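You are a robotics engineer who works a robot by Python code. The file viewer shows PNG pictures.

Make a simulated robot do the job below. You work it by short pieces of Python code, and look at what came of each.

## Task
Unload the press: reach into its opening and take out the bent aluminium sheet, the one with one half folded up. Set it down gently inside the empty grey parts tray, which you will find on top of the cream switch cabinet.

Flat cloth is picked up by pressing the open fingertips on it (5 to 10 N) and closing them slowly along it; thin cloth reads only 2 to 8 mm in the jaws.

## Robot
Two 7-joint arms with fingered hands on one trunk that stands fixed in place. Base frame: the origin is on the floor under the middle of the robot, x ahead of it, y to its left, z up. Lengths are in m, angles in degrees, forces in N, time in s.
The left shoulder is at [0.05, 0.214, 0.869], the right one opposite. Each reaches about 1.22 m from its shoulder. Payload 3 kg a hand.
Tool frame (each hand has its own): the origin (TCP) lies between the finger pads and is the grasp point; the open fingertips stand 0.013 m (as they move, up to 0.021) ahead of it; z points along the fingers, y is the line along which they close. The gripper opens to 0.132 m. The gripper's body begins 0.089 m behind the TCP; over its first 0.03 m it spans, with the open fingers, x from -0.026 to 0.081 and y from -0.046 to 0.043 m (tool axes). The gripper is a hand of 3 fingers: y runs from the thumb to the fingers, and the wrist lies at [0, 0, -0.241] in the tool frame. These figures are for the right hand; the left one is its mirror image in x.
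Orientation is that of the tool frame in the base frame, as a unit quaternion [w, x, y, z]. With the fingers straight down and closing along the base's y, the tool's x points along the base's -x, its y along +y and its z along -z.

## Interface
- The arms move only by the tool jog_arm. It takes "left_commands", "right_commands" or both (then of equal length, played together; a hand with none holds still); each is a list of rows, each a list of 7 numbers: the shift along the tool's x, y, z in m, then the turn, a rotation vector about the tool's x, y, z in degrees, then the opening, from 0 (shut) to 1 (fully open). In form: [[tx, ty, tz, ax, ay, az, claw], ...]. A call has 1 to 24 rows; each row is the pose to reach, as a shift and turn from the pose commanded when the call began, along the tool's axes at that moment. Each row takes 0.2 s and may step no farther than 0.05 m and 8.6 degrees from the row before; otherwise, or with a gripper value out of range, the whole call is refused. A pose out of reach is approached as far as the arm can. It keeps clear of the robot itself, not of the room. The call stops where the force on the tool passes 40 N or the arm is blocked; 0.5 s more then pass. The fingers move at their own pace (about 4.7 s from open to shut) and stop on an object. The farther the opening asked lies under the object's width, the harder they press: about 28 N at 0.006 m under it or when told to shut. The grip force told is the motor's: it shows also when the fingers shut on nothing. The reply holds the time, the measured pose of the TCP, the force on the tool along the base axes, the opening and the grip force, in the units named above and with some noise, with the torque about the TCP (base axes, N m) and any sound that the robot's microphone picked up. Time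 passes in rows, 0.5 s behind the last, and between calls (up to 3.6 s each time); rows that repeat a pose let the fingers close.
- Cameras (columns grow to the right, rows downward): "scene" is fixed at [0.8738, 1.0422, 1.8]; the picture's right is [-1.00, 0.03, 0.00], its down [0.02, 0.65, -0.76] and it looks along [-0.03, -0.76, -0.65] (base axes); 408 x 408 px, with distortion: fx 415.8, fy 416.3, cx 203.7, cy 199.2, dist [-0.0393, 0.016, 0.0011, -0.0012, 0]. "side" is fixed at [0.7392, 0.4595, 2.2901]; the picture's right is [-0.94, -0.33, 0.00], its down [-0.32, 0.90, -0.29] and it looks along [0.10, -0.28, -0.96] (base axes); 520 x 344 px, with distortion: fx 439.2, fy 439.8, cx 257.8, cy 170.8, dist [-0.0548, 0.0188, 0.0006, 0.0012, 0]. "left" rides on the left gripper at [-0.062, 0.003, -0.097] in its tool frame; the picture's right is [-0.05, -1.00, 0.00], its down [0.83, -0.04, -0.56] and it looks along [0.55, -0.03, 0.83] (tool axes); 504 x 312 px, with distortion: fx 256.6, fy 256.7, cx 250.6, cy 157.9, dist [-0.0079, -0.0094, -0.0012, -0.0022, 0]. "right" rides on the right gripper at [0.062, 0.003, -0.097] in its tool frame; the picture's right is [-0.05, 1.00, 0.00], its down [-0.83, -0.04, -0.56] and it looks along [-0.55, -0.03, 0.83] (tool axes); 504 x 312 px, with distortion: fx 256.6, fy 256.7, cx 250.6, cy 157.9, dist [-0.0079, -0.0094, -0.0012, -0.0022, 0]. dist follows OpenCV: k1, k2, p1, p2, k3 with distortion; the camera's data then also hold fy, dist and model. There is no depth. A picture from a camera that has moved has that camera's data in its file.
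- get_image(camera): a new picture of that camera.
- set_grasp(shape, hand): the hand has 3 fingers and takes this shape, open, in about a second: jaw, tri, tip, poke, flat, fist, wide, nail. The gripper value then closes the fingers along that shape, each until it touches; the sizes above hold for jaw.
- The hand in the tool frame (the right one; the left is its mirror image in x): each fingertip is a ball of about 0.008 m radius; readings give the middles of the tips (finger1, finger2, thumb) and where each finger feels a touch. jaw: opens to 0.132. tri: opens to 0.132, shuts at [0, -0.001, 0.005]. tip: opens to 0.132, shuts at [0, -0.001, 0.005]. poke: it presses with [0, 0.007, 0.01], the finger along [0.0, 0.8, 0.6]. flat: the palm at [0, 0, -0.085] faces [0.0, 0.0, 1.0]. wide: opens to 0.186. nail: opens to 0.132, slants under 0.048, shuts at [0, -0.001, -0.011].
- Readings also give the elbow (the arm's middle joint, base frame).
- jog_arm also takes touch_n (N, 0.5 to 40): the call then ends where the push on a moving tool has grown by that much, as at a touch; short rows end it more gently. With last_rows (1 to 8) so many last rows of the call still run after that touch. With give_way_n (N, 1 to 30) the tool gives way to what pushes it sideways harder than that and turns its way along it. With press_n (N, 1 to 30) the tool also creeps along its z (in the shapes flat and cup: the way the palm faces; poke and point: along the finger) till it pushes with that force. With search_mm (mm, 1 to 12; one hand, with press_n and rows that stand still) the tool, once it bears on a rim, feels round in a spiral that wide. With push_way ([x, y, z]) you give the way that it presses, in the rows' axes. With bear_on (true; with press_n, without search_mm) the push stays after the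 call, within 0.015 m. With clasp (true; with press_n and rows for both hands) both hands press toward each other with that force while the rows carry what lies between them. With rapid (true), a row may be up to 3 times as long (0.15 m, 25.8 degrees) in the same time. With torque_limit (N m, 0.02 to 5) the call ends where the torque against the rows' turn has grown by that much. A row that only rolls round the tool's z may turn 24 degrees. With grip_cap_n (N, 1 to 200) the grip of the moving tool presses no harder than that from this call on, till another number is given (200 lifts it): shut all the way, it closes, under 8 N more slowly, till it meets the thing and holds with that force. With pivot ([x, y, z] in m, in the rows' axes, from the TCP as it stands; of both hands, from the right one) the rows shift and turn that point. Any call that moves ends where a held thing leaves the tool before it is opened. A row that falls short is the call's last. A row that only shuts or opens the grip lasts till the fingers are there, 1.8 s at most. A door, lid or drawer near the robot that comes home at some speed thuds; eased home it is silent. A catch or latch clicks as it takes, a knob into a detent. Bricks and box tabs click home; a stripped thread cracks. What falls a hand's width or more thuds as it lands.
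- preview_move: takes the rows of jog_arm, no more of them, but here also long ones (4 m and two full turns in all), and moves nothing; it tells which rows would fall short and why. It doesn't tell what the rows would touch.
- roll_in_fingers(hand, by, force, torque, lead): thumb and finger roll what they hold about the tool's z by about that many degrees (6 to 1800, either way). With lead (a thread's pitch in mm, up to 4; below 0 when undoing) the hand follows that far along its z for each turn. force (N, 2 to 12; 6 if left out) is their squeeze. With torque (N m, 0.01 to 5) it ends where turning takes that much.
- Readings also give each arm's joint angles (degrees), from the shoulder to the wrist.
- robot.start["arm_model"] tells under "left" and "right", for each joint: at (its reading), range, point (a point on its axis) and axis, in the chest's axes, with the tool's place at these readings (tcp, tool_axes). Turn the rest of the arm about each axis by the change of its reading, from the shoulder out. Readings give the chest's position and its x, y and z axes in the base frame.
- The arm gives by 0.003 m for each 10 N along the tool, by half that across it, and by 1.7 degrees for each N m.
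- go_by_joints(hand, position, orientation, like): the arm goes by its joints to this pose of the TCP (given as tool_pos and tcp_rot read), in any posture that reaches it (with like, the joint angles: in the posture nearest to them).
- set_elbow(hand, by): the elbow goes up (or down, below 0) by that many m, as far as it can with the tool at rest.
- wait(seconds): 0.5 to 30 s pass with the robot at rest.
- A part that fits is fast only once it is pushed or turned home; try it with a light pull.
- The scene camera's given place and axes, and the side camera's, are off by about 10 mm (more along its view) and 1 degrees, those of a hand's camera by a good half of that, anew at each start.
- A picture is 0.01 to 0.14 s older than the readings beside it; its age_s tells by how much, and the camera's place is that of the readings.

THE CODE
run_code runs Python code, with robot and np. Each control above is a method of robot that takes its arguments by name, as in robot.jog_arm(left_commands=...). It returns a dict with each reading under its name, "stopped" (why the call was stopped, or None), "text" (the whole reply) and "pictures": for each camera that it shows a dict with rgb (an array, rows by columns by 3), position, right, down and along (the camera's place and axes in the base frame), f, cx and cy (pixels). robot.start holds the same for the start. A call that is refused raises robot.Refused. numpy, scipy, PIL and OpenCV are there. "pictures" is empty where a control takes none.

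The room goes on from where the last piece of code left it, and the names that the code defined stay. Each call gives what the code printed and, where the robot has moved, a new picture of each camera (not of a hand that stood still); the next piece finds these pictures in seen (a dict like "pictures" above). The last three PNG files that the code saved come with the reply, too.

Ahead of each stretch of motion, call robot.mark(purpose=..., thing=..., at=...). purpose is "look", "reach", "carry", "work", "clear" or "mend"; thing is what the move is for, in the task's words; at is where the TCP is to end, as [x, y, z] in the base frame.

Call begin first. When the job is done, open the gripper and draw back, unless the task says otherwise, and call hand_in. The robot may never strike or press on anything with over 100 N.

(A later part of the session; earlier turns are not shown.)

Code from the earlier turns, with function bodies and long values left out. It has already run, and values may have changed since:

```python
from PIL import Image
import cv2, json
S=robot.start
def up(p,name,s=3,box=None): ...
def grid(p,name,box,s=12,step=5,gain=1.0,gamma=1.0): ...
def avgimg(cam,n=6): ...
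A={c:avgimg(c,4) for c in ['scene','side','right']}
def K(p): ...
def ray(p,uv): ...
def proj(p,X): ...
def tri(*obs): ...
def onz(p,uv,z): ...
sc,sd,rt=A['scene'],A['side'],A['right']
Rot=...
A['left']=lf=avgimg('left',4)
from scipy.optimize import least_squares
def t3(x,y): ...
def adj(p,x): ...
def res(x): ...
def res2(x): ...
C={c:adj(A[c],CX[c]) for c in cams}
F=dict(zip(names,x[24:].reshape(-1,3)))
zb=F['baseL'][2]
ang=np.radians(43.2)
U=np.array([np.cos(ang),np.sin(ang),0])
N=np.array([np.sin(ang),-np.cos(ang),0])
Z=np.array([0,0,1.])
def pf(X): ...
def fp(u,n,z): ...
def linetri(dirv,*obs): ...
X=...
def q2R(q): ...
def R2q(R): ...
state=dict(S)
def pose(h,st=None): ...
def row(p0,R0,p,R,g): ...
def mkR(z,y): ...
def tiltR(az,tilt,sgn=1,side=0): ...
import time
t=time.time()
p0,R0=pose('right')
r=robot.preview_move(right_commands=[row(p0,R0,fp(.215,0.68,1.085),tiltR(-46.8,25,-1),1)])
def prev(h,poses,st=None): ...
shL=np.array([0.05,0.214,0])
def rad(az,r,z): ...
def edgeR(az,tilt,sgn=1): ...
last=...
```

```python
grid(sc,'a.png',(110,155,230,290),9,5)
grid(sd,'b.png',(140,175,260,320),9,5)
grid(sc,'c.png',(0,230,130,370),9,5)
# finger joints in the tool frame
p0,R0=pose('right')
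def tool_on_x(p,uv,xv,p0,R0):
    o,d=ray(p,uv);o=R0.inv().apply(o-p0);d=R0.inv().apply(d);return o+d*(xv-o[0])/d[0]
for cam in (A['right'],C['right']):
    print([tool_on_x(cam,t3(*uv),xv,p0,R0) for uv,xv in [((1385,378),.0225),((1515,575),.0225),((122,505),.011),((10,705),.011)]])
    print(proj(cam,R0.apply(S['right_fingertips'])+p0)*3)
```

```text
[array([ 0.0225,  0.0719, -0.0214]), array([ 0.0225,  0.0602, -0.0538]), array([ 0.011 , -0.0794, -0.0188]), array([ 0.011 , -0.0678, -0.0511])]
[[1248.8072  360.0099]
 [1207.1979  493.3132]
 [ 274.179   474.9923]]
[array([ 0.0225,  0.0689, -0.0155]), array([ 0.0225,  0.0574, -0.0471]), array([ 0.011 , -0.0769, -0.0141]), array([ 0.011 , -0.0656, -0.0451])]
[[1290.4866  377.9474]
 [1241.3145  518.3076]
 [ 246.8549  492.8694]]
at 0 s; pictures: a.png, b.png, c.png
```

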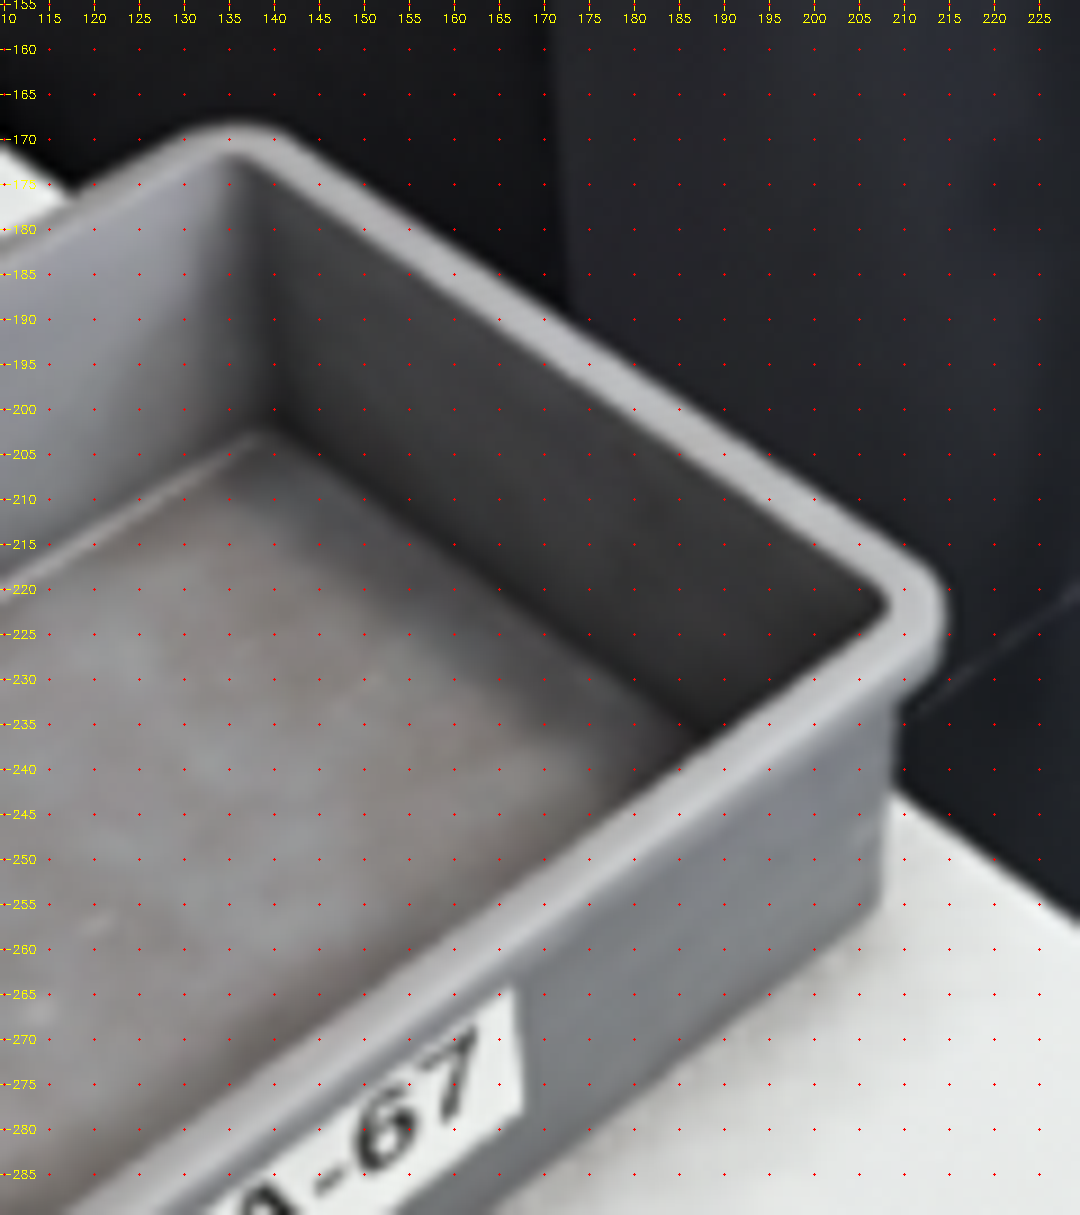

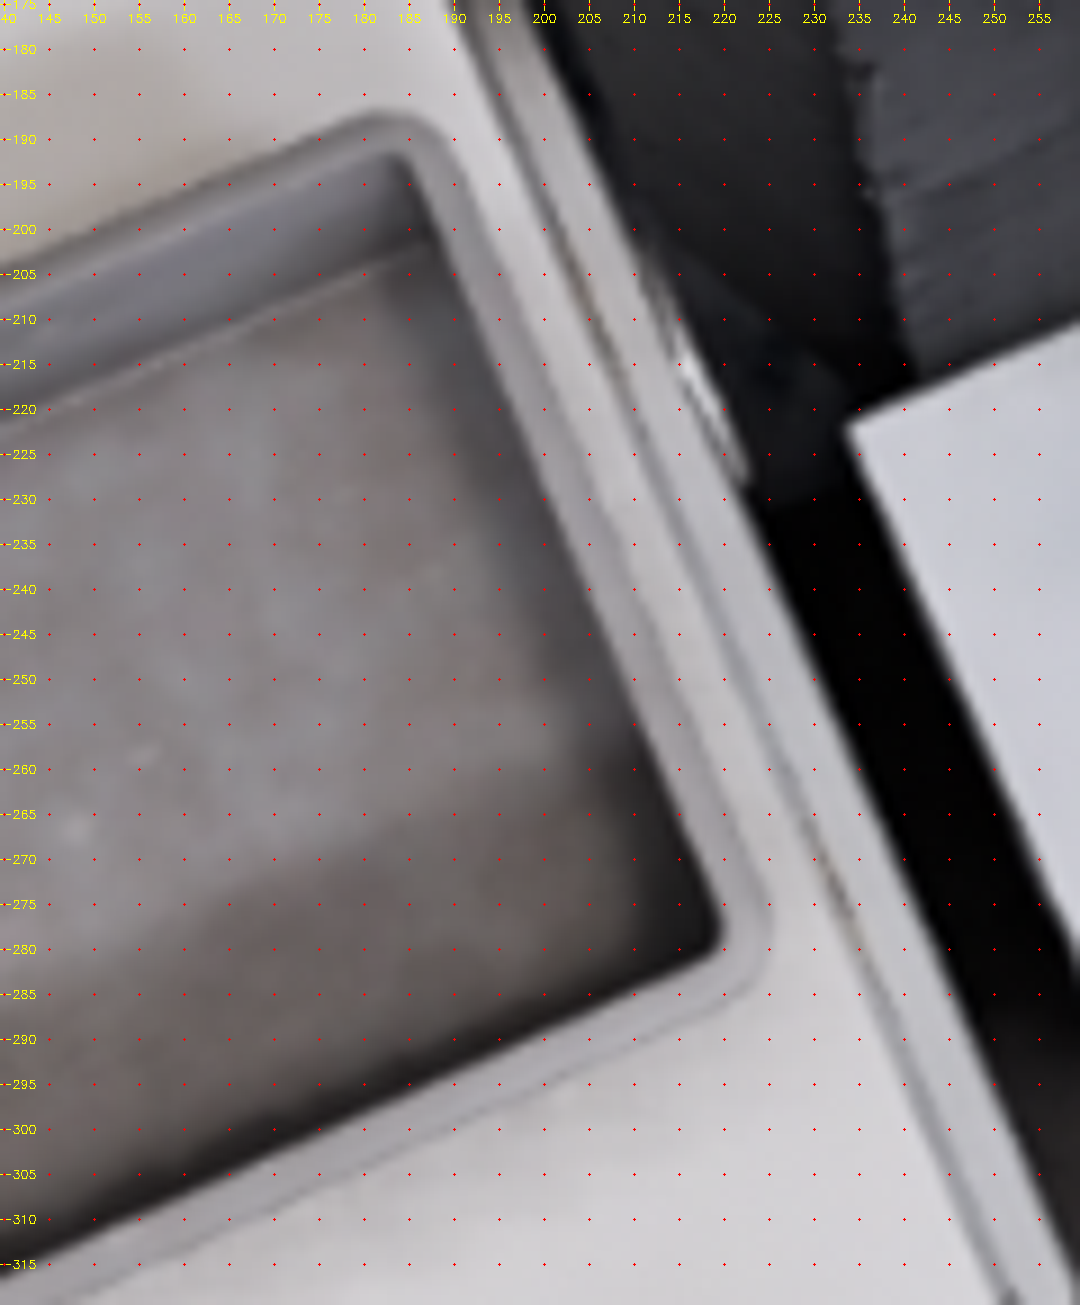

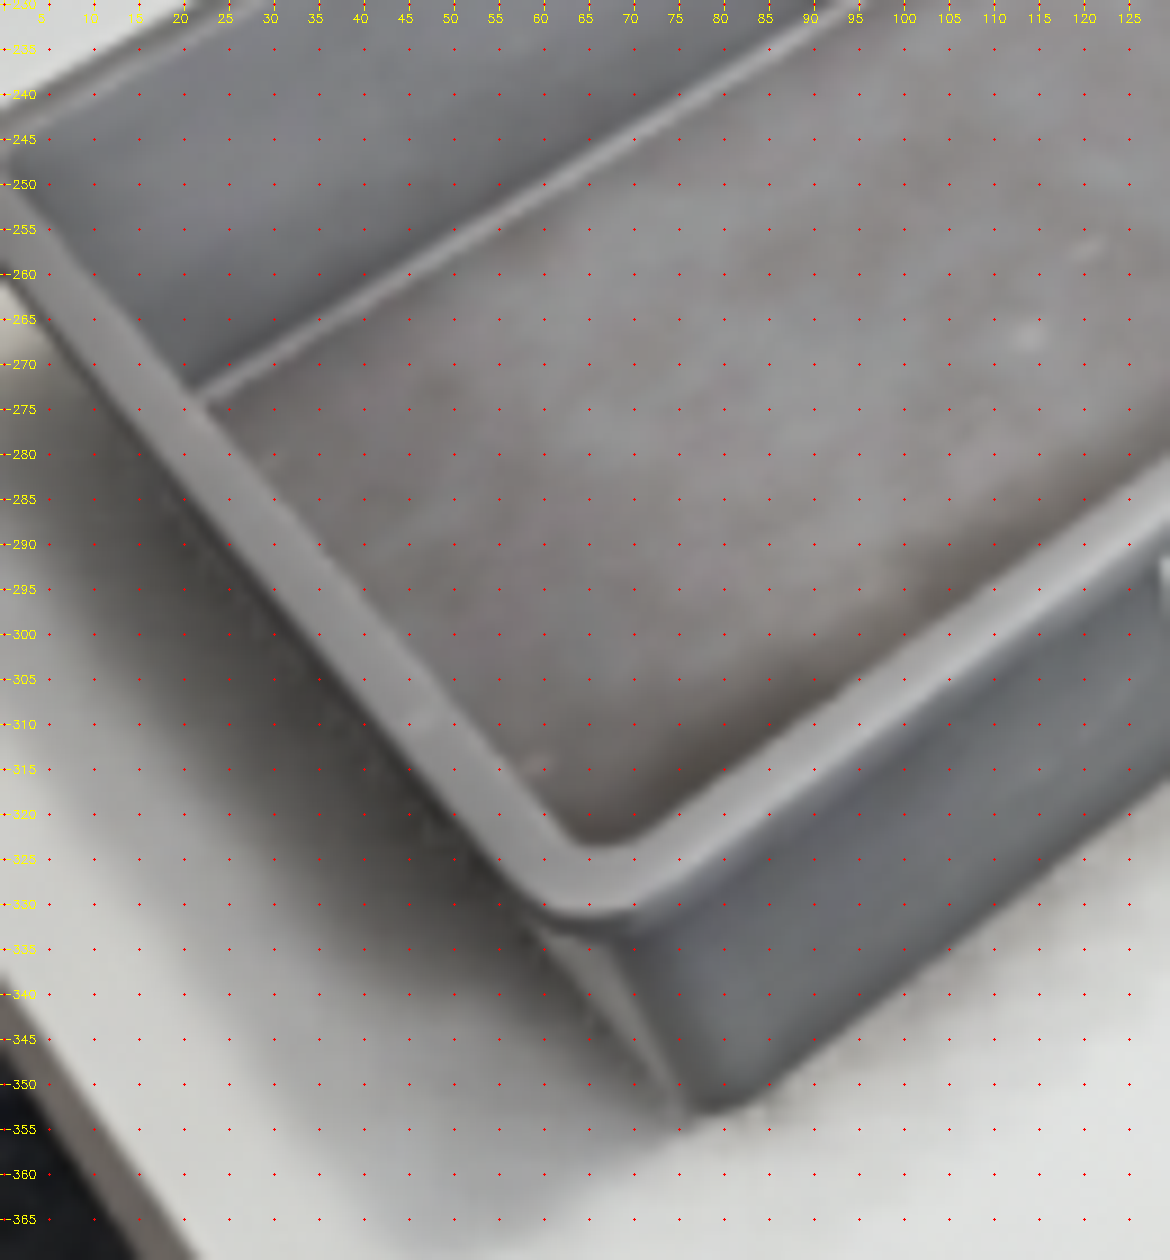

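```python
print('near-u inner',linetri(N,('scene',(150,180.3)),('scene',(200,214)),('side',(190,205)),('side',(215,266.5))))
print('near-n inner',linetri(U,('scene',(200,228.3)),('scene',(150,265.3)),('scene',(80,316)),('side',(210,285)),('side',(150,311.5))))
print('far-n inner',linetri(U,('scene',(125,176.5)),('scene',(112,183)),('side',(175,194)),('side',(145,207))))
for a,b in [((114,266.7),(148,266.5)),((120.3,257.2),(155.7,258.5)),((208.3,221.7),(219.3,279.7)),((135.3,171.7),(183.5,191.7)),((65.5,323.5),t3(275,1012))]:
    X,e=tri((C['scene'],a),(C['side'],b));print(pf(X),e)
print(tri((C['scene'],(65.5,323.5)),(C['side'],t3(275,1012))))
grid(sc,'a.png',(285,60,385,200),9,5,gamma=0.7)
grid(sd,'b.png',(370,10,480,130),10,5,gamma=0.7)
grid(sd,'c.png',(325,150,520,344),6,10,gamma=0.7)
```

```text
near-u inner (array([0.6656, 0.625 , 1.2017]), array([ 0.9131, -0.    ,  1.2017]), array([0.001 , 0.0009, 0.0004, 0.0004]))
near-n inner (array([ 0.1828, -0.1946,  1.1965]), array([-0.    ,  0.267 ,  1.1965]), array([0.0017, 0.0004, 0.0013, 0.0006, 0.0006]))
far-n inner (array([ 0.351 , -0.3737,  1.198 ]), array([-0.    ,  0.5127,  1.198 ]), array([0.0006, 0.0006, 0.0002, 0.0002]))
[1.0831 0.3862 1.1003] [0.0003 0.0003]
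[1.0571 0.3981 1.1   ] [0.0002 0.0002]
[0.9157 0.2679 1.2009] [0.0007 0.0007]
[0.9152 0.5097 1.1976] [0.0001 0.0001]
[1.2463 0.2695 1.1969] [0.0003 0.0003]
(array([1.093 , 0.6567, 1.1969]), array([0.0003, 0.0003]))
at 0 s; pictures: a.png, b.png, c.png
```

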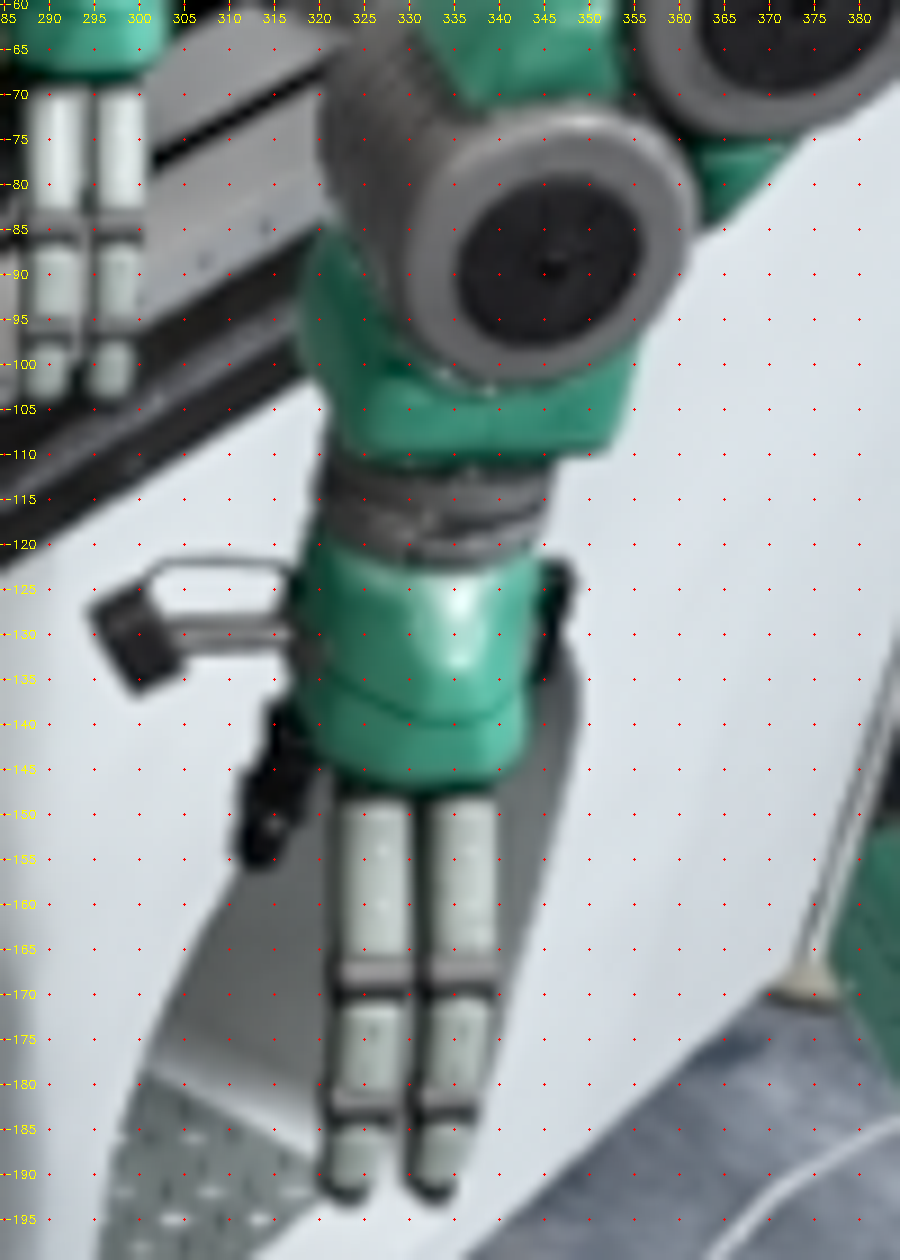

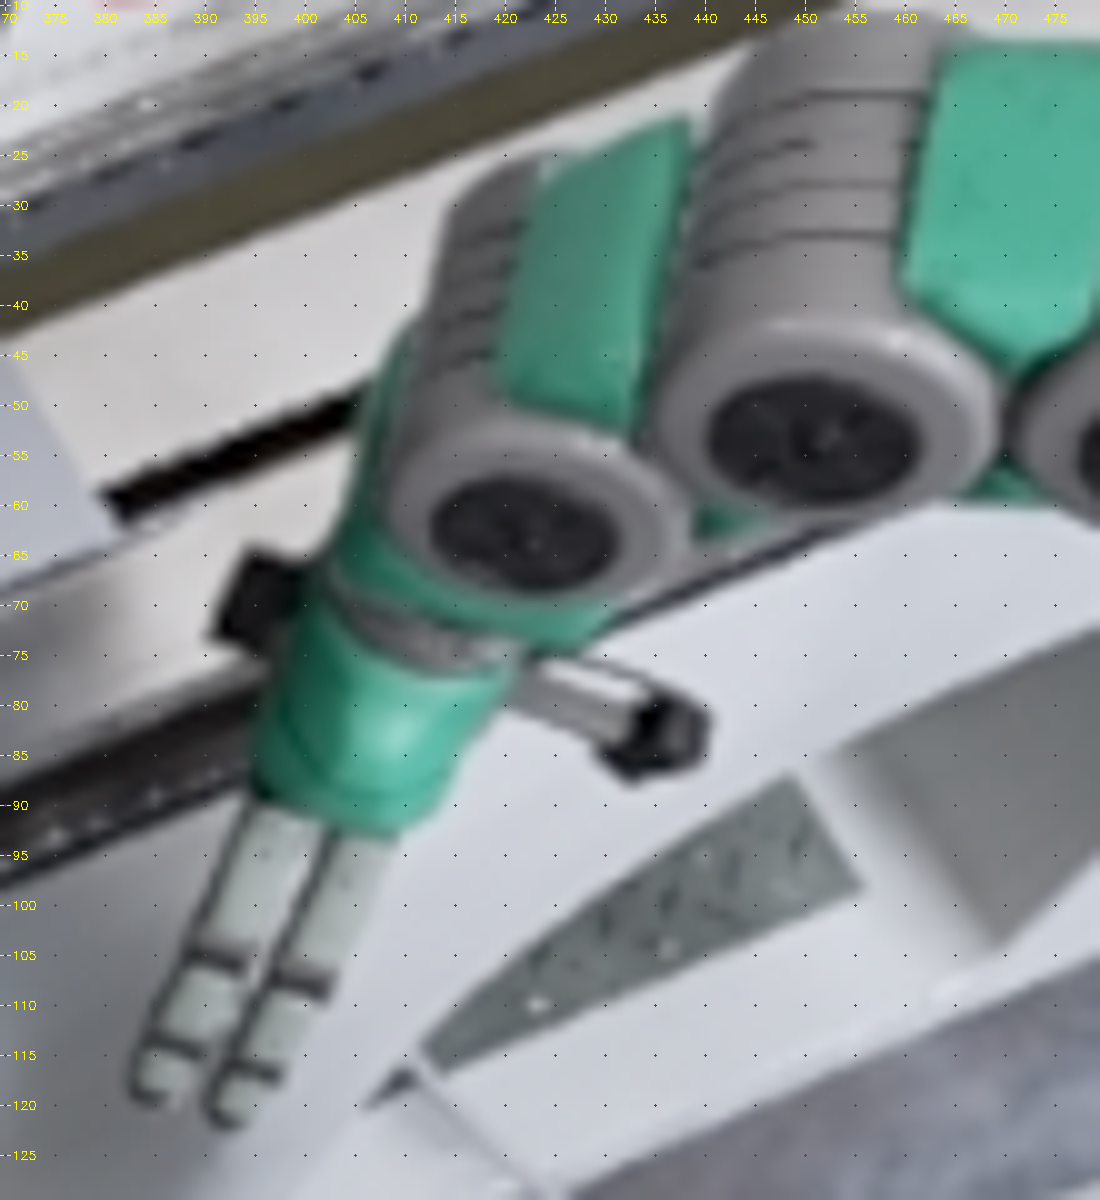

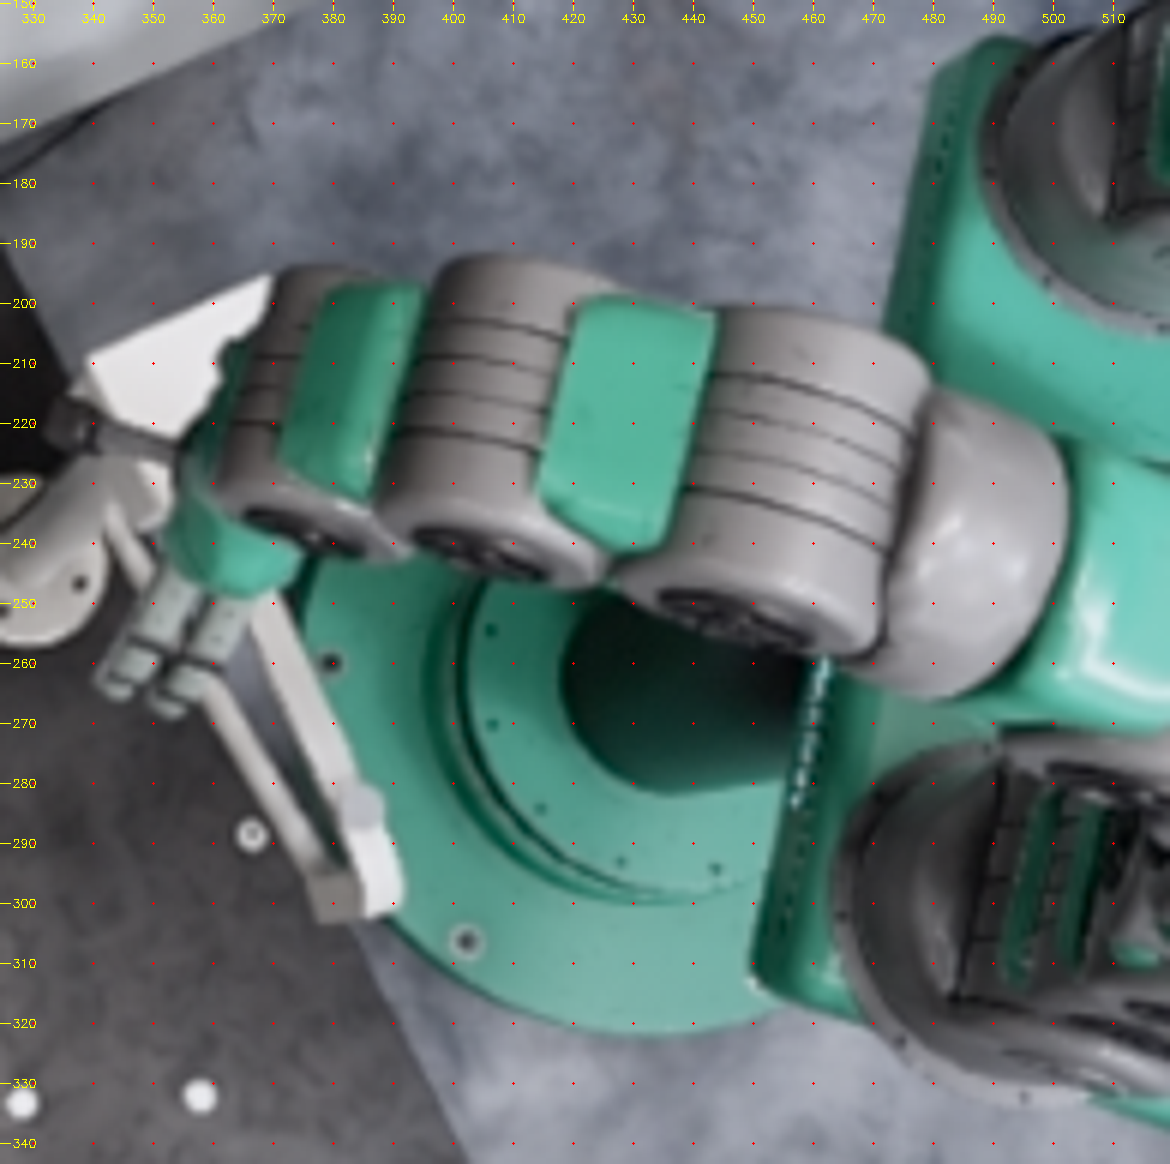

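```python
pL,RL=pose('left');pR,RR=pose('right')
for a,b in [((346,89),(377.5,239)),((374,59.5),(406,242))]:
    X,e=tri((C['scene'],a),(C['side'],b));print('Ldrum',RL.inv().apply(X-pL),X,e)
for a,b in [((301.7,19.7),(422,63)),((278.5,60),(390.5,73)),((279,51.5),(394.5,64.5))]:
    X,e=tri((C['scene'],a),(C['side'],b));print('R',RR.inv().apply(X-pR),e)
def tool_on(p,uv,ax,v,p0,R0):
    o,d=ray(p,uv);o=R0.inv().apply(o-p0);d=R0.inv().apply(d);return o+d*(v-o[ax])/d[ax]
for uv,yv in [((329.5,90),.045),((362,85),.045),((352,109.5),.04),((325,110),.04),((320,113),0),((346,112),0),((317,130),0),((344,130),0),((319,142),0.02),((343,141),0.02),((349,135),0),((348,123),0)]:
    print(uv,tool_on(C['scene'],uv,1,yv,pL,RL))
for uv in [(451.5,53.5),(489,55)]:
    print(uv,RR.apply(tool_on(C['side'],uv,1,0.052,pR,RR))+pR)
def ring(z,a,b,e=2,n=24,cy=0):
    t=np.linspace(0,2*np.pi,n,endpoint=False);c,s=np.cos(t),np.sin(t)
    return np.c_[a*np.sign(c)*abs(c)**(2/e),cy+b*np.sign(s)*abs(s)**(2/e),np.full(n,z)]
rings=[ring(-0.087,.026,.044,3),ring(-0.1,.027,.043,3),ring(-0.12,.028,.036,2.5),ring(-0.138,.028,.029),ring(-0.165,.029,.029),ring(-0.18,.033,.043,5),ring(-0.2,.035,.045,5)]
def overlay(p,name,box,s,curves,gamma=0.7):
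    grid(p,name,box,s,10,gamma=gamma);im=np.array(Image.open(name))
    for cu in curves:
        uv=(proj(p,cu)-np.array(box[:2])+.5)*s
        cv2.polylines(im,[uv.astype(np.int32)],True,(255,0,255),1,cv2.LINE_AA)
    Image.fromarray(im).save(name)
overlay(C['scene'],'a.png',(285,60,385,200),9,[RL.apply(r)+pL for r in rings])
overlay(C['side'],'b.png',(370,10,480,130),10,[RR.apply(r)+pR for r in rings])
overlay(C['scene'],'c.png',(265,0,335,110),11,[RR.apply(r)+pR for r in rings])
```

```text
Ldrum [ 0.0007  0.0415 -0.2421] [0.5573 0.2562 1.4018] [0.0015 0.0015]
Ldrum [ 0.0409  0.0443 -0.3064] [0.5171 0.2591 1.4661] [0.0004 0.0004]
R [ 0.0001  0.0418 -0.2417] [0.0011 0.0011]
R [-0.0451  0.0038 -0.1065] [0.0013 0.0013]
R [-0.0438 -0.0099 -0.1282] [0.0011 0.0011]
(329.5, 90) [-0.0364  0.045  -0.2422]
(362, 85) [ 0.0292  0.045  -0.2525]
(352, 109.5) [ 0.0235  0.04   -0.1932]
(325, 110) [-0.0353  0.04   -0.1929]
(320, 113) [-0.031   0.     -0.1624]
(346, 112) [ 0.0285  0.     -0.1641]
(317, 130) [-0.0301  0.     -0.1174]
(344, 130) [ 0.0342  0.     -0.1162]
(319, 142) [-0.0266  0.02   -0.0973]
(343, 141) [ 0.0299  0.02   -0.0989]
(349, 135) [ 0.0493  0.     -0.1021]
(348, 123) [ 0.0396  0.     -0.1351]
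(451.5, 53.5) [ 0.519  -0.162   1.4779]
(489, 55) [ 0.4524 -0.162   1.5082]
at 0 s; pictures: a.png, b.png, c.png
```

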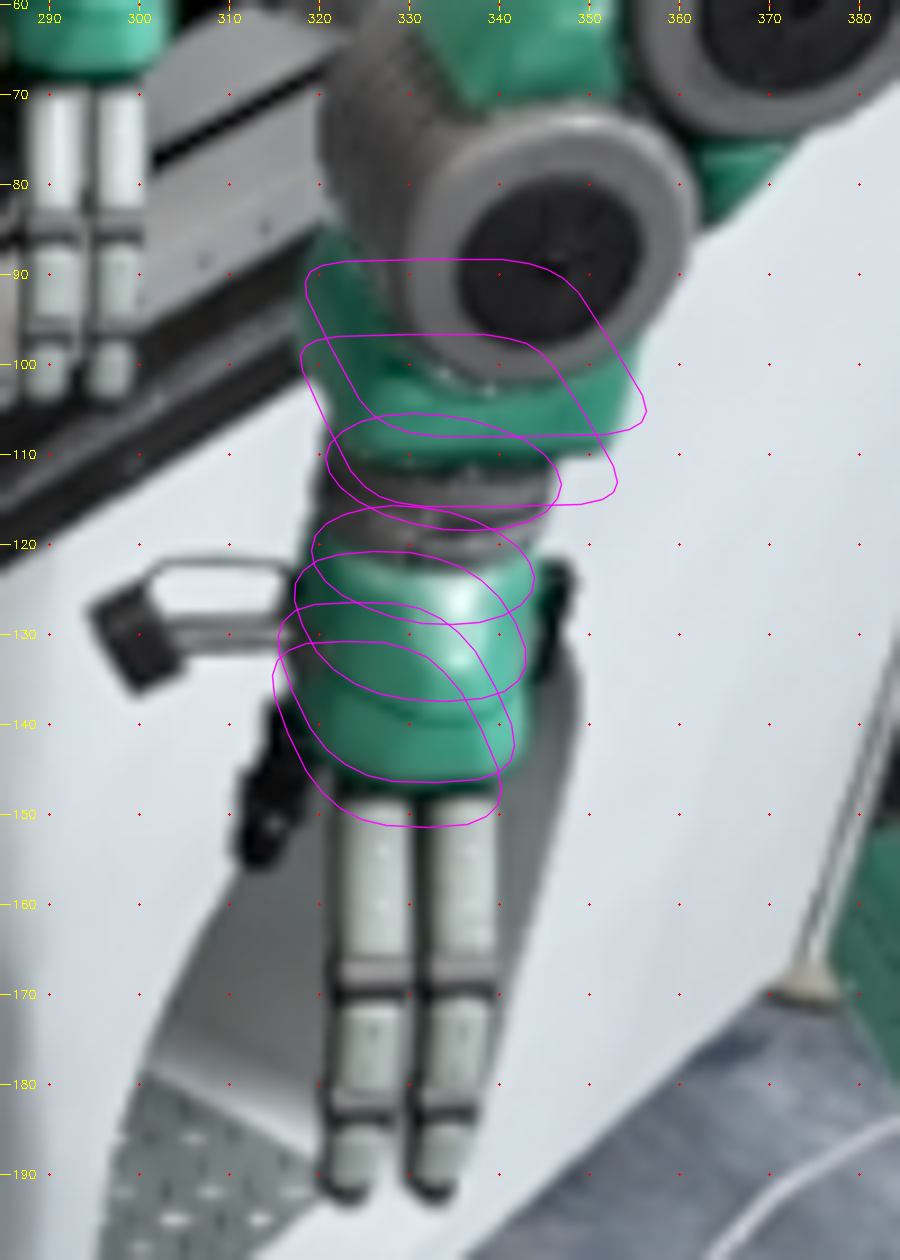

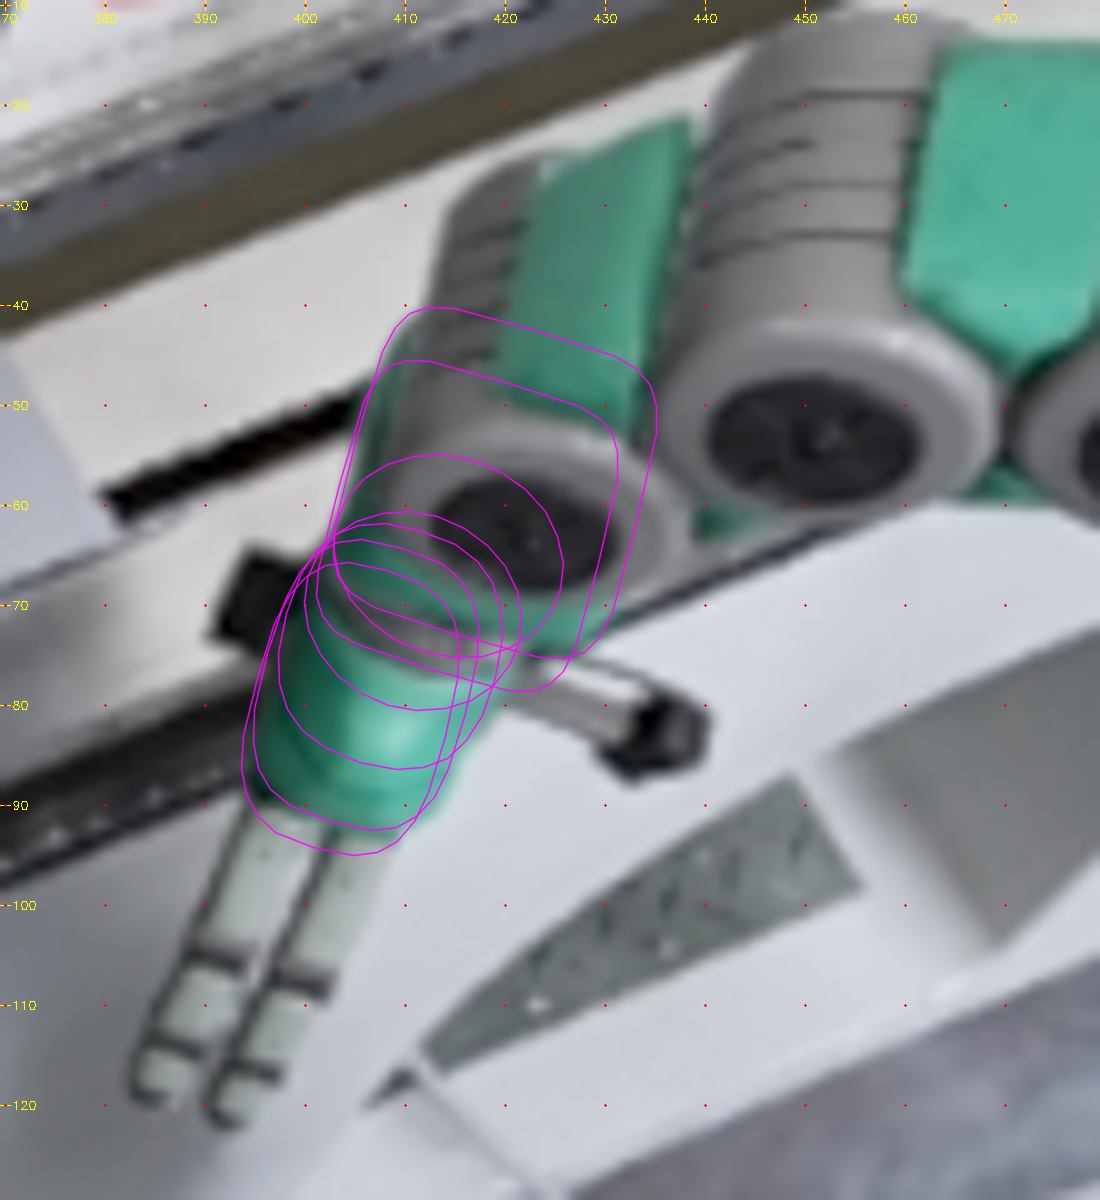

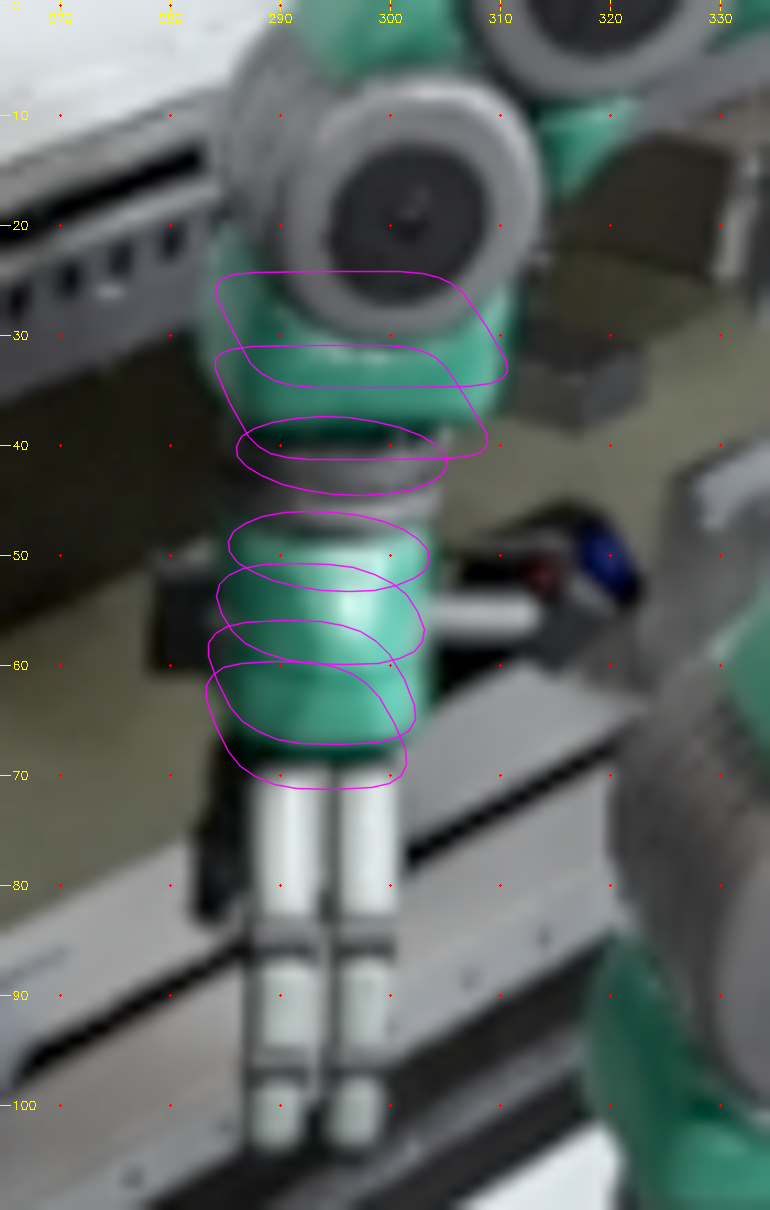

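```python
Ls=0.0757
def rx(a): c,s=np.cos(a),np.sin(a);return np.array([[1,0,0],[0,c,-s],[0,s,c]])
def ry(a): c,s=np.cos(a),np.sin(a);return np.array([[c,0,s],[0,1,0],[-s,0,c]])
def rz(a): c,s=np.cos(a),np.sin(a);return np.array([[c,-s,0],[s,c,0],[0,0,1]])
def fk(h,qd):
    q=np.radians(qd);m=1 if h=='left' else -1
    p=np.array([0.05,0.2138*m,0.954]);R=rz(m*q[0]);pts=[p.copy()]
    for M,L in [(ry(q[1]),Ls)]*3+[(rx(-m*q[2]),Ls)]*2+[(ry(q[3]),Ls)]*4+[(rz(-m*q[4]),0.0655),(ry(q[5]),Ls),(ry(q[5]),Ls),(ry(q[5]),0.2413)]:
        R=R@M;p=p+R[:,2]*L;pts.append(p)
    R=R@rz(-m*(q[6]-m*np.pi/2))
    return p,R,np.array(pts)
for h in('left','right'):
    p,R,pts=fk(h,S['arm_model'][h]['at']);print(p,R.round(3).tolist(),pts[8])
rng=np.array(S['arm_model']['left']['range'])
def ik(h,p,R,q0,w=1e-5):
    Rm=R.as_matrix();q0=np.array(q0,float)
    def f(q):
        a,b,_=fk(h,q);return np.r_[a-p,0.2*Rot.from_matrix(b@Rm.T).as_rotvec(),w*(q-q0)*[1,3,2,4,1,3,1]]
    s=least_squares(f,np.clip(q0,rng[:,0]+.6,rng[:,1]-.6),bounds=(rng[:,0]+.5,rng[:,1]-.5))
    return s.x,np.linalg.norm(s.fun[:6])
for tilt,r0 in [(40,.9),(50,.956),(60,.994),(70,1.031)]:
    for dr in (0,0.005,0.01,0.015):
        q,e=ik('left',rad(15,r0+dr,1.165),edgeR(15,tilt),[15,15,0,5,0,20,90],1e-6);print(tilt,round(r0+dr,3),q.round(1),round(e,4),prev('left',[(rad(15,r0-.03,1.165),edgeR(15,tilt)),(rad(15,r0+dr,1.165),edgeR(15,tilt))])[:130])
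```

```text
[0.5586 0.2137 1.1589] [[-1.0, 0.0, -0.0], [0.0, 1.0, -0.0], [0.0, -0.0, -1.0]] [0.3083 0.2177 1.4665]
[ 0.5587 -0.2138  1.1588] [[-1.0, -0.0, -0.0], [-0.0, 1.0, -0.0], [0.0, -0.0, -1.0]] [ 0.3085 -0.2191  1.4663]
40 0.9 [15.  22.2  0.  -3.4  0.  28.9 90. ] 0.0 every row is in reach
40 0.905 [15.  23.1  0.  -4.7  0.  29.7 90. ] 0.0022 left hand would fall short: row 2 (row 2: the arm can't take that pose from this posture; short by 0.003 m and 0.0 degrees; no cle
40 0.91 [15.  23.2  0.  -4.7  0.  29.4 90. ] 0.0048 left hand would fall short: row 2 (row 2: the arm can't take that pose from this posture; short by 0.009 m and 0.0 degrees; no cle
40 0.915 [15.  23.3  0.  -4.7  0.  29.1 90. ] 0.0074 left hand would fall short: row 2 (row 2: the arm can't take that pose from this posture; short by 0.013 m and 0.0 degrees; no cle
50 0.956 [15.  24.1  0.  -4.4  0.  25.  90. ] 0.0012 every row is in reach
50 0.961 [15.  24.2  0.  -4.4  0.  24.6 90. ] 0.004 left hand would fall short: row 2 (row 2: the arm can't take that pose from this posture; short by 0.008 m and 0.0 degrees; no cle
50 0.966 [15.  24.3  0.  -4.3  0.  24.3 90. ] 0.0068 left hand would fall short: row 2 (row 2: the arm can't take that pose from this posture; short by 0.013 m and 0.0 degrees; no cle
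50 0.971 [15.  24.4  0.  -4.3  0.  24.  90. ] 0.0096 left hand would fall short: row 2 (row 2: the arm can't take that pose from this posture; short by 0.018 m and 0.0 degrees; no cle
60 0.994 [15.  22.6  0.   0.4  0.  17.  90. ] 0.0 every row is in reach
60 0.999 [15.  24.2  0.  -2.3  0.  18.9 90. ] 0.0 every row is in reach
60 1.004 [15.  25.3  0.  -4.   0.  19.8 90. ] 0.0025 left hand would fall short: row 2 (row 2: the arm can't take that pose from this posture; short by 0.005 m and 0.0 degrees; no cle
60 1.009 [15.  25.4  0.  -3.9  0.  19.5 90. ] 0.0057 left hand would fall short: row 2 (row 2: the arm can't take that pose from this posture; short by 0.009 m and 0.0 degrees; no cle
70 1.031 [15.  23.7 -0.   0.9  0.  11.8 90. ] 0.0 every row is in reach
70 1.036 [15.  25.3 -0.  -1.8  0.  13.7 90. ] 0.0 every row is in reach
70 1.041 [15.  26.5  0.  -3.6  0.  14.8 90. ] 0.0029 left hand would fall short: row 2 (row 2: the arm can't take that pose from this posture; short by 0.004 m and 0.0 degrees; no cle
70 1.046 [15.  26.6  0.  -3.5  0.  14.4 90. ] 0.0065 left hand would fall short: row 2 (row 2: the arm can't take that pose from this posture; short by 0.01 m and 0.0 degrees; no clea
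at 0 s; pictures: scene, side
```

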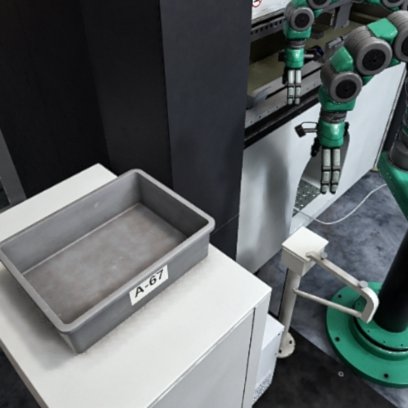

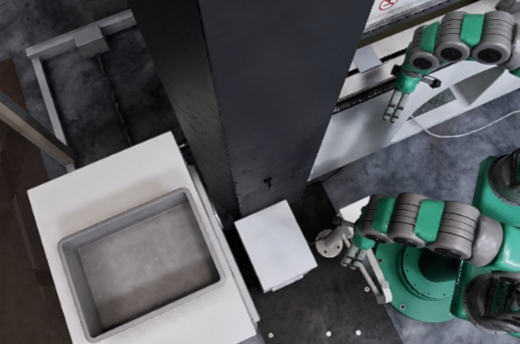

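```python
from scipy.optimize import minimize
Mpf=np.array([U,N,Z])
def boxd(Pp,lo,hi):
    lo=np.array(lo);hi=np.array(hi);d=np.maximum(lo-Pp,Pp-hi)
    return np.linalg.norm(np.maximum(d,0),axis=1)+np.minimum(d.max(1),0)
trayB=[((.901,.255,1.09),(.913,.525,1.198)),((.901,.255,1.09),(1.261,.267,1.198)),((.901,.513,1.09),(1.261,.525,1.198)),((1.249,.255,1.09),(1.261,.525,1.198))]
def sd_(B,X): 
    Pp=X@Mpf.T;return np.min([boxd(Pp,*b) for b in B],0)
def handpts(gap,h='left'):
    parts={}
    yt=gap/2+0.008;zt=0.013-0.008*((yt-0.041)/0.033)**2
    f=[]
    for x,s in((.012,1),(-.012,1),(0,-1)):
        for t in np.linspace(0,1,12): f.append([x,s*(0.035+(yt-0.035)*t+0.004*np.sin(np.pi*t)),-0.09+(zt+0.09)*t,0.011-0.003*t])
    parts['fing']=np.array(f)
    def w(a): return np.c_[a,np.zeros(len(a))]
    parts['palm']=w(np.vstack([ring(z,np.interp(z,[-.138,-.089],[.029,.027]),np.interp(z,[-.138,-.12,-.1],[.03,.04,.044]),np.interp(z,[-.138,-.1],[2,3.5]),40) for z in np.linspace(-.138,-.089,11)]))
    parts['neck']=w(np.vstack([ring(z,.03,.03,2,32) for z in np.linspace(-.19,-.138,11)]))
    parts['wrist']=w(np.vstack([ring(z,.034,.043,5,40) for z in np.linspace(-.275,-.19,15)]))
    m=1 if h=='left' else -1
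    parts['blk']=w(np.array([[m*x,y,z] for x in(.035,.046) for y in(-.011,0,.011) for z in np.linspace(-.133,-.103,7)]))
    parts['cam']=w(np.array([[-m*x,y,z] for x in(.05,.082) for y in(-.02,0,.02) for z in (-.125,-.09)]))
    return parts
def clear(B,p,R,parts): return {k:round(float((sd_(B,R.apply(v[:,:3])+p)-v[:,3]).min()),4) for k,v in parts.items()}
# max wrist distance against the angle between hand and shoulder->wrist line
base=np.array([.05,.2138,.954]);tab=[]
for q6 in range(5,39,3):
    for q4 in np.arange(-8,0,.25):
        p,R,pts=fk('left',[0,24,0,q4,0,q6,90]);v=pts[-2]-base
        tab.append((np.degrees(np.arccos(v@R[:,2]/np.linalg.norm(v))),np.linalg.norm(v)))
tb=[]
for tilt,r0 in [(40,.901),(50,.954),(60,.999),(70,1.036)]:
    R=edgeR(15,tilt);v=rad(15,r0,1.165)-R.apply([0,0,.2413])-base;tb.append((np.degrees(np.arccos(v@R.apply([0,0,1])/np.linalg.norm(v))),np.linalg.norm(v)))
tb=np.array(tb)[::-1];print(tb)
def reachm(p,R):
    v=p-R.apply([0,0,.2413])-base;d=np.linalg.norm(v);return np.interp(np.degrees(np.arccos(v@R.apply([0,0,1])/d)),tb[:,0],tb[:,1])-d
def faceR(az,side,lean=16):
    d=np.array([np.cos(np.radians(az)),np.sin(np.radians(az)),0])
    return Rot.from_rotvec(-d*np.radians(lean))*edgeR(az,side)
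def best(Rf,z,gap,useblk):
    parts=handpts(gap)
    pp={k:v for k,v in parts.items() if useblk or k!='blk'}
    out=[]
    for az in np.arange(-15,36,5):
        R=Rf(az)
        for a2 in np.arange(10,18,.25):
            lo,hi=.8,1.1
            for i in range(10):
                m=(lo+hi)/2
                if reachm(rad(a2,m,z),R)>0.002: lo=m
                else: hi=m
            p=rad(a2,lo,z);out.append((min(clear(trayB,p,R,pp).values()),az,p))
    c,az,p=max(out,key=lambda t:t[0]);return az,pf(p),clear(trayB,p,Rf(az),parts)
print(edgeR(0,50).as_matrix())
for tilt in (45,50,55,60,65,70):
    s=0.006+0.012/np.sin(np.radians(tilt-16));z=1.1+0.070-s*.96
    dz=0.012/np.tan(np.radians(tilt-16))-0.013+0.003;z-=dz*np.cos(np.radians(tilt))
    print('edge',tilt,round(z,3),best(lambda a:edgeR(a,tilt),z,0.09,False))
    z=1.17-.96*(0.005+0.012*np.sin(np.radians(tilt))-0.005*np.cos(np.radians(tilt)))
    print('face',tilt,round(z,3),best(lambda a:faceR(a,tilt),z,0.02,False))
```

```text
[[39.9354  0.8609]
 [52.7711  0.8569]
 [65.4522  0.8519]
 [77.9532  0.8445]]
[[-0.6428  0.      0.766 ]
 [ 0.      1.      0.    ]
 [-0.766   0.     -0.6428]]
edge 45 1.132 (np.int64(35), array([1.0223, 0.2822, 1.1322]), {'fing': 0.0056, 'palm': -0.0018, 'neck': 0.0106, 'wrist': 0.0569, 'blk': -0.0054, 'cam': 0.0332})
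face 45 1.16 (np.int64(25), array([0.9926, 0.3542, 1.1604]), {'fing': 0.0082, 'palm': 0.0071, 'neck': 0.0352, 'wrist': 0.0717, 'blk': 0.0018, 'cam': 0.0623})
edge 50 1.139 (np.int64(20), array([1.0258, 0.3445, 1.1386]), {'fing': 0.0041, 'palm': 0.0023, 'neck': 0.0064, 'wrist': 0.0414, 'blk': -0.0053, 'cam': 0.0578})
face 50 1.159 (np.int64(20), array([1.012 , 0.3656, 1.1595]), {'fing': 0.0142, 'palm': 0.0131, 'neck': 0.0232, 'wrist': 0.0505, 'blk': -0.0026, 'cam': 0.0641})
edge 55 1.143 (np.int64(10), array([1.0382, 0.366 , 1.1432]), {'fing': 0.0146, 'palm': 0.0099, 'neck': 0.0085, 'wrist': 0.0265, 'blk': 0.0059, 'cam': 0.0689})
face 55 1.159 (np.int64(20), array([1.0334, 0.3732, 1.1585]), {'fing': 0.0219, 'palm': 0.0155, 'neck': 0.0146, 'wrist': 0.0315, 'blk': -0.0005, 'cam': 0.0646})
edge 60 1.146 (np.int64(10), array([1.0571, 0.3718, 1.1464]), {'fing': 0.0186, 'palm': 0.0125, 'neck': 0.0097, 'wrist': 0.014, 'blk': 0.0199, 'cam': 0.0689})
face 60 1.158 (np.int64(20), array([1.0576, 0.3721, 1.1576]), {'fing': 0.021, 'palm': 0.0145, 'neck': 0.0149, 'wrist': 0.0153, 'blk': 0.0164, 'cam': 0.0589})
edge 65 1.149 (np.int64(5), array([1.06  , 0.399 , 1.1488]), {'fing': 0.0399, 'palm': 0.0278, 'neck': 0.003, 'wrist': 0.0005, 'blk': 0.0302, 'cam': 0.0769})
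face 65 1.157 (np.int64(-10), array([1.0097, 0.4193, 1.1568]), {'fing': 0.0188, 'palm': 0.008, 'neck': 0.0029, 'wrist': 0.0051, 'blk': 0.0076, 'cam': 0.0696})
edge 70 1.15 (np.int64(5), array([1.0676, 0.4193, 1.1504]), {'fing': 0.0371, 'palm': 0.0326, 'neck': -0.0027, 'wrist': -0.0045, 'blk': 0.0372, 'cam': 0.0761})
face 70 1.156 (np.int64(-5), array([1.041 , 0.4238, 1.156 ]), {'fing': 0.0418, 'palm': 0.0265, 'neck': -0.0036, 'wrist': -0.0044, 'blk': 0.0268, 'cam': 0.0654})
at 0 s; pictures: none, as the robot has not moved
```

```python
def mosaic(p,name,boxes,s=10,gamma=0.6):
    ims=[]
    for b in boxes:
        grid(p,'/tmp/t.png',b,s,5,gamma=gamma);ims.append(np.array(Image.open('/tmp/t.png')))
    H=max(i.shape[0] for i in ims)
    Image.fromarray(np.hstack([np.pad(i,((0,H-i.shape[0]),(0,6),(0,0))) for i in ims])).save(name)
mosaic(lf,'a.png',[(70,110,125,165),(90,150,140,205),(390,145,445,200)])
mosaic(rt,'b.png',[(45,130,100,185),(382,140,432,195),(397,92,452,147)])
TILT=59
Rg=edgeR(-46.8,TILT)
for u,n,z in[(-0.04,0.52,1.16),(-0.04,0.5,1.2),(-0.06,0.52,1.16)]:
    Rr=Rot.from_rotvec([0,0,np.radians(-35)])*RR
    q,e=ik('right',fp(u,n,z),Rr,S['right_joint angles']);print(fp(u,n,z),q,e,prev('right',[(fp(u,n,z),Rr)]))
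print(fk('right',q)[2]@Mpf.T)
q,e=ik('left',fp(.215,.682,1.077),Rg,[-45,6,0,15,0,20,90]);print(q,e);print(fk('left',q)[2]@Mpf.T)
for uv in [(333,28),(328,45),(325,62),(316,52),(316,33)]:
    o,d=ray(C['scene'],uv);print(uv,pf(o+d*(0.71-o@N)/(d@N)))
```

```text
[ 0.3268 -0.4064  1.16  ] [ 26.9632  -3.0193   5.6825  23.8555 -11.2458  31.2471 -80.8941] 2.48027578476454e-06 every row is in reach
[ 0.3131 -0.3919  1.2   ] [ 24.6762  -3.6342   5.4898  22.222  -11.0225  33.9981 -79.8927] 1.966036490591315e-06 every row is in reach
[ 0.3122 -0.4201  1.16  ] [ 29.2103  -3.2444   6.4966  23.967  -12.8351  31.338  -82.89  ] 2.545877494599048e-06 every row is in reach
[[-0.1099  0.1901  0.954 ]
 [-0.1112  0.186   1.0296]
 [-0.1138  0.1778  1.1048]
 [-0.1177  0.1656  1.1794]
 [-0.1297  0.1561  1.2535]
 [-0.1497  0.1494  1.3262]
 [-0.1588  0.1721  1.3979]
 [-0.1554  0.2204  1.4561]
 [-0.1402  0.2859  1.4908]
 [-0.1157  0.3573  1.4961]
 [-0.0946  0.4191  1.5007]
 [-0.0728  0.4828  1.466 ]
 [-0.06    0.52    1.4013]
 [-0.06    0.52    1.16  ]]
[-46.292    9.2624   3.2488  23.5931  -3.4946  -0.3769  86.7448] 5.201279151216543e-06
[[ 0.1828 -0.1216  0.954 ]
 [ 0.1829 -0.1094  1.0287]
 [ 0.1831 -0.0854  1.1005]
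 [ 0.1834 -0.0501  1.1675]
 [ 0.188  -0.0149  1.2343]
 [ 0.1969  0.0201  1.3009]
 [ 0.2053  0.0789  1.3477]
 [ 0.2118  0.1518  1.3671]
 [ 0.2152  0.2266  1.3556]
 [ 0.2152  0.2907  1.3154]
 [ 0.2151  0.3462  1.2805]
 [ 0.215   0.4105  1.2407]
 [ 0.215   0.4752  1.2013]
 [ 0.215   0.682   1.077 ]]
(333, 28) [-0.2757  0.71    1.191 ]
(328, 45) [-0.2603  0.71    1.1231]
(325, 62) [-0.2621  0.71    1.0471]
(316, 52) [-0.1704  0.71    1.118 ]
(316, 33) [-0.1451  0.71    1.2029]
at 0 s; pictures: scene, side, a.png, t.png, b.png
```

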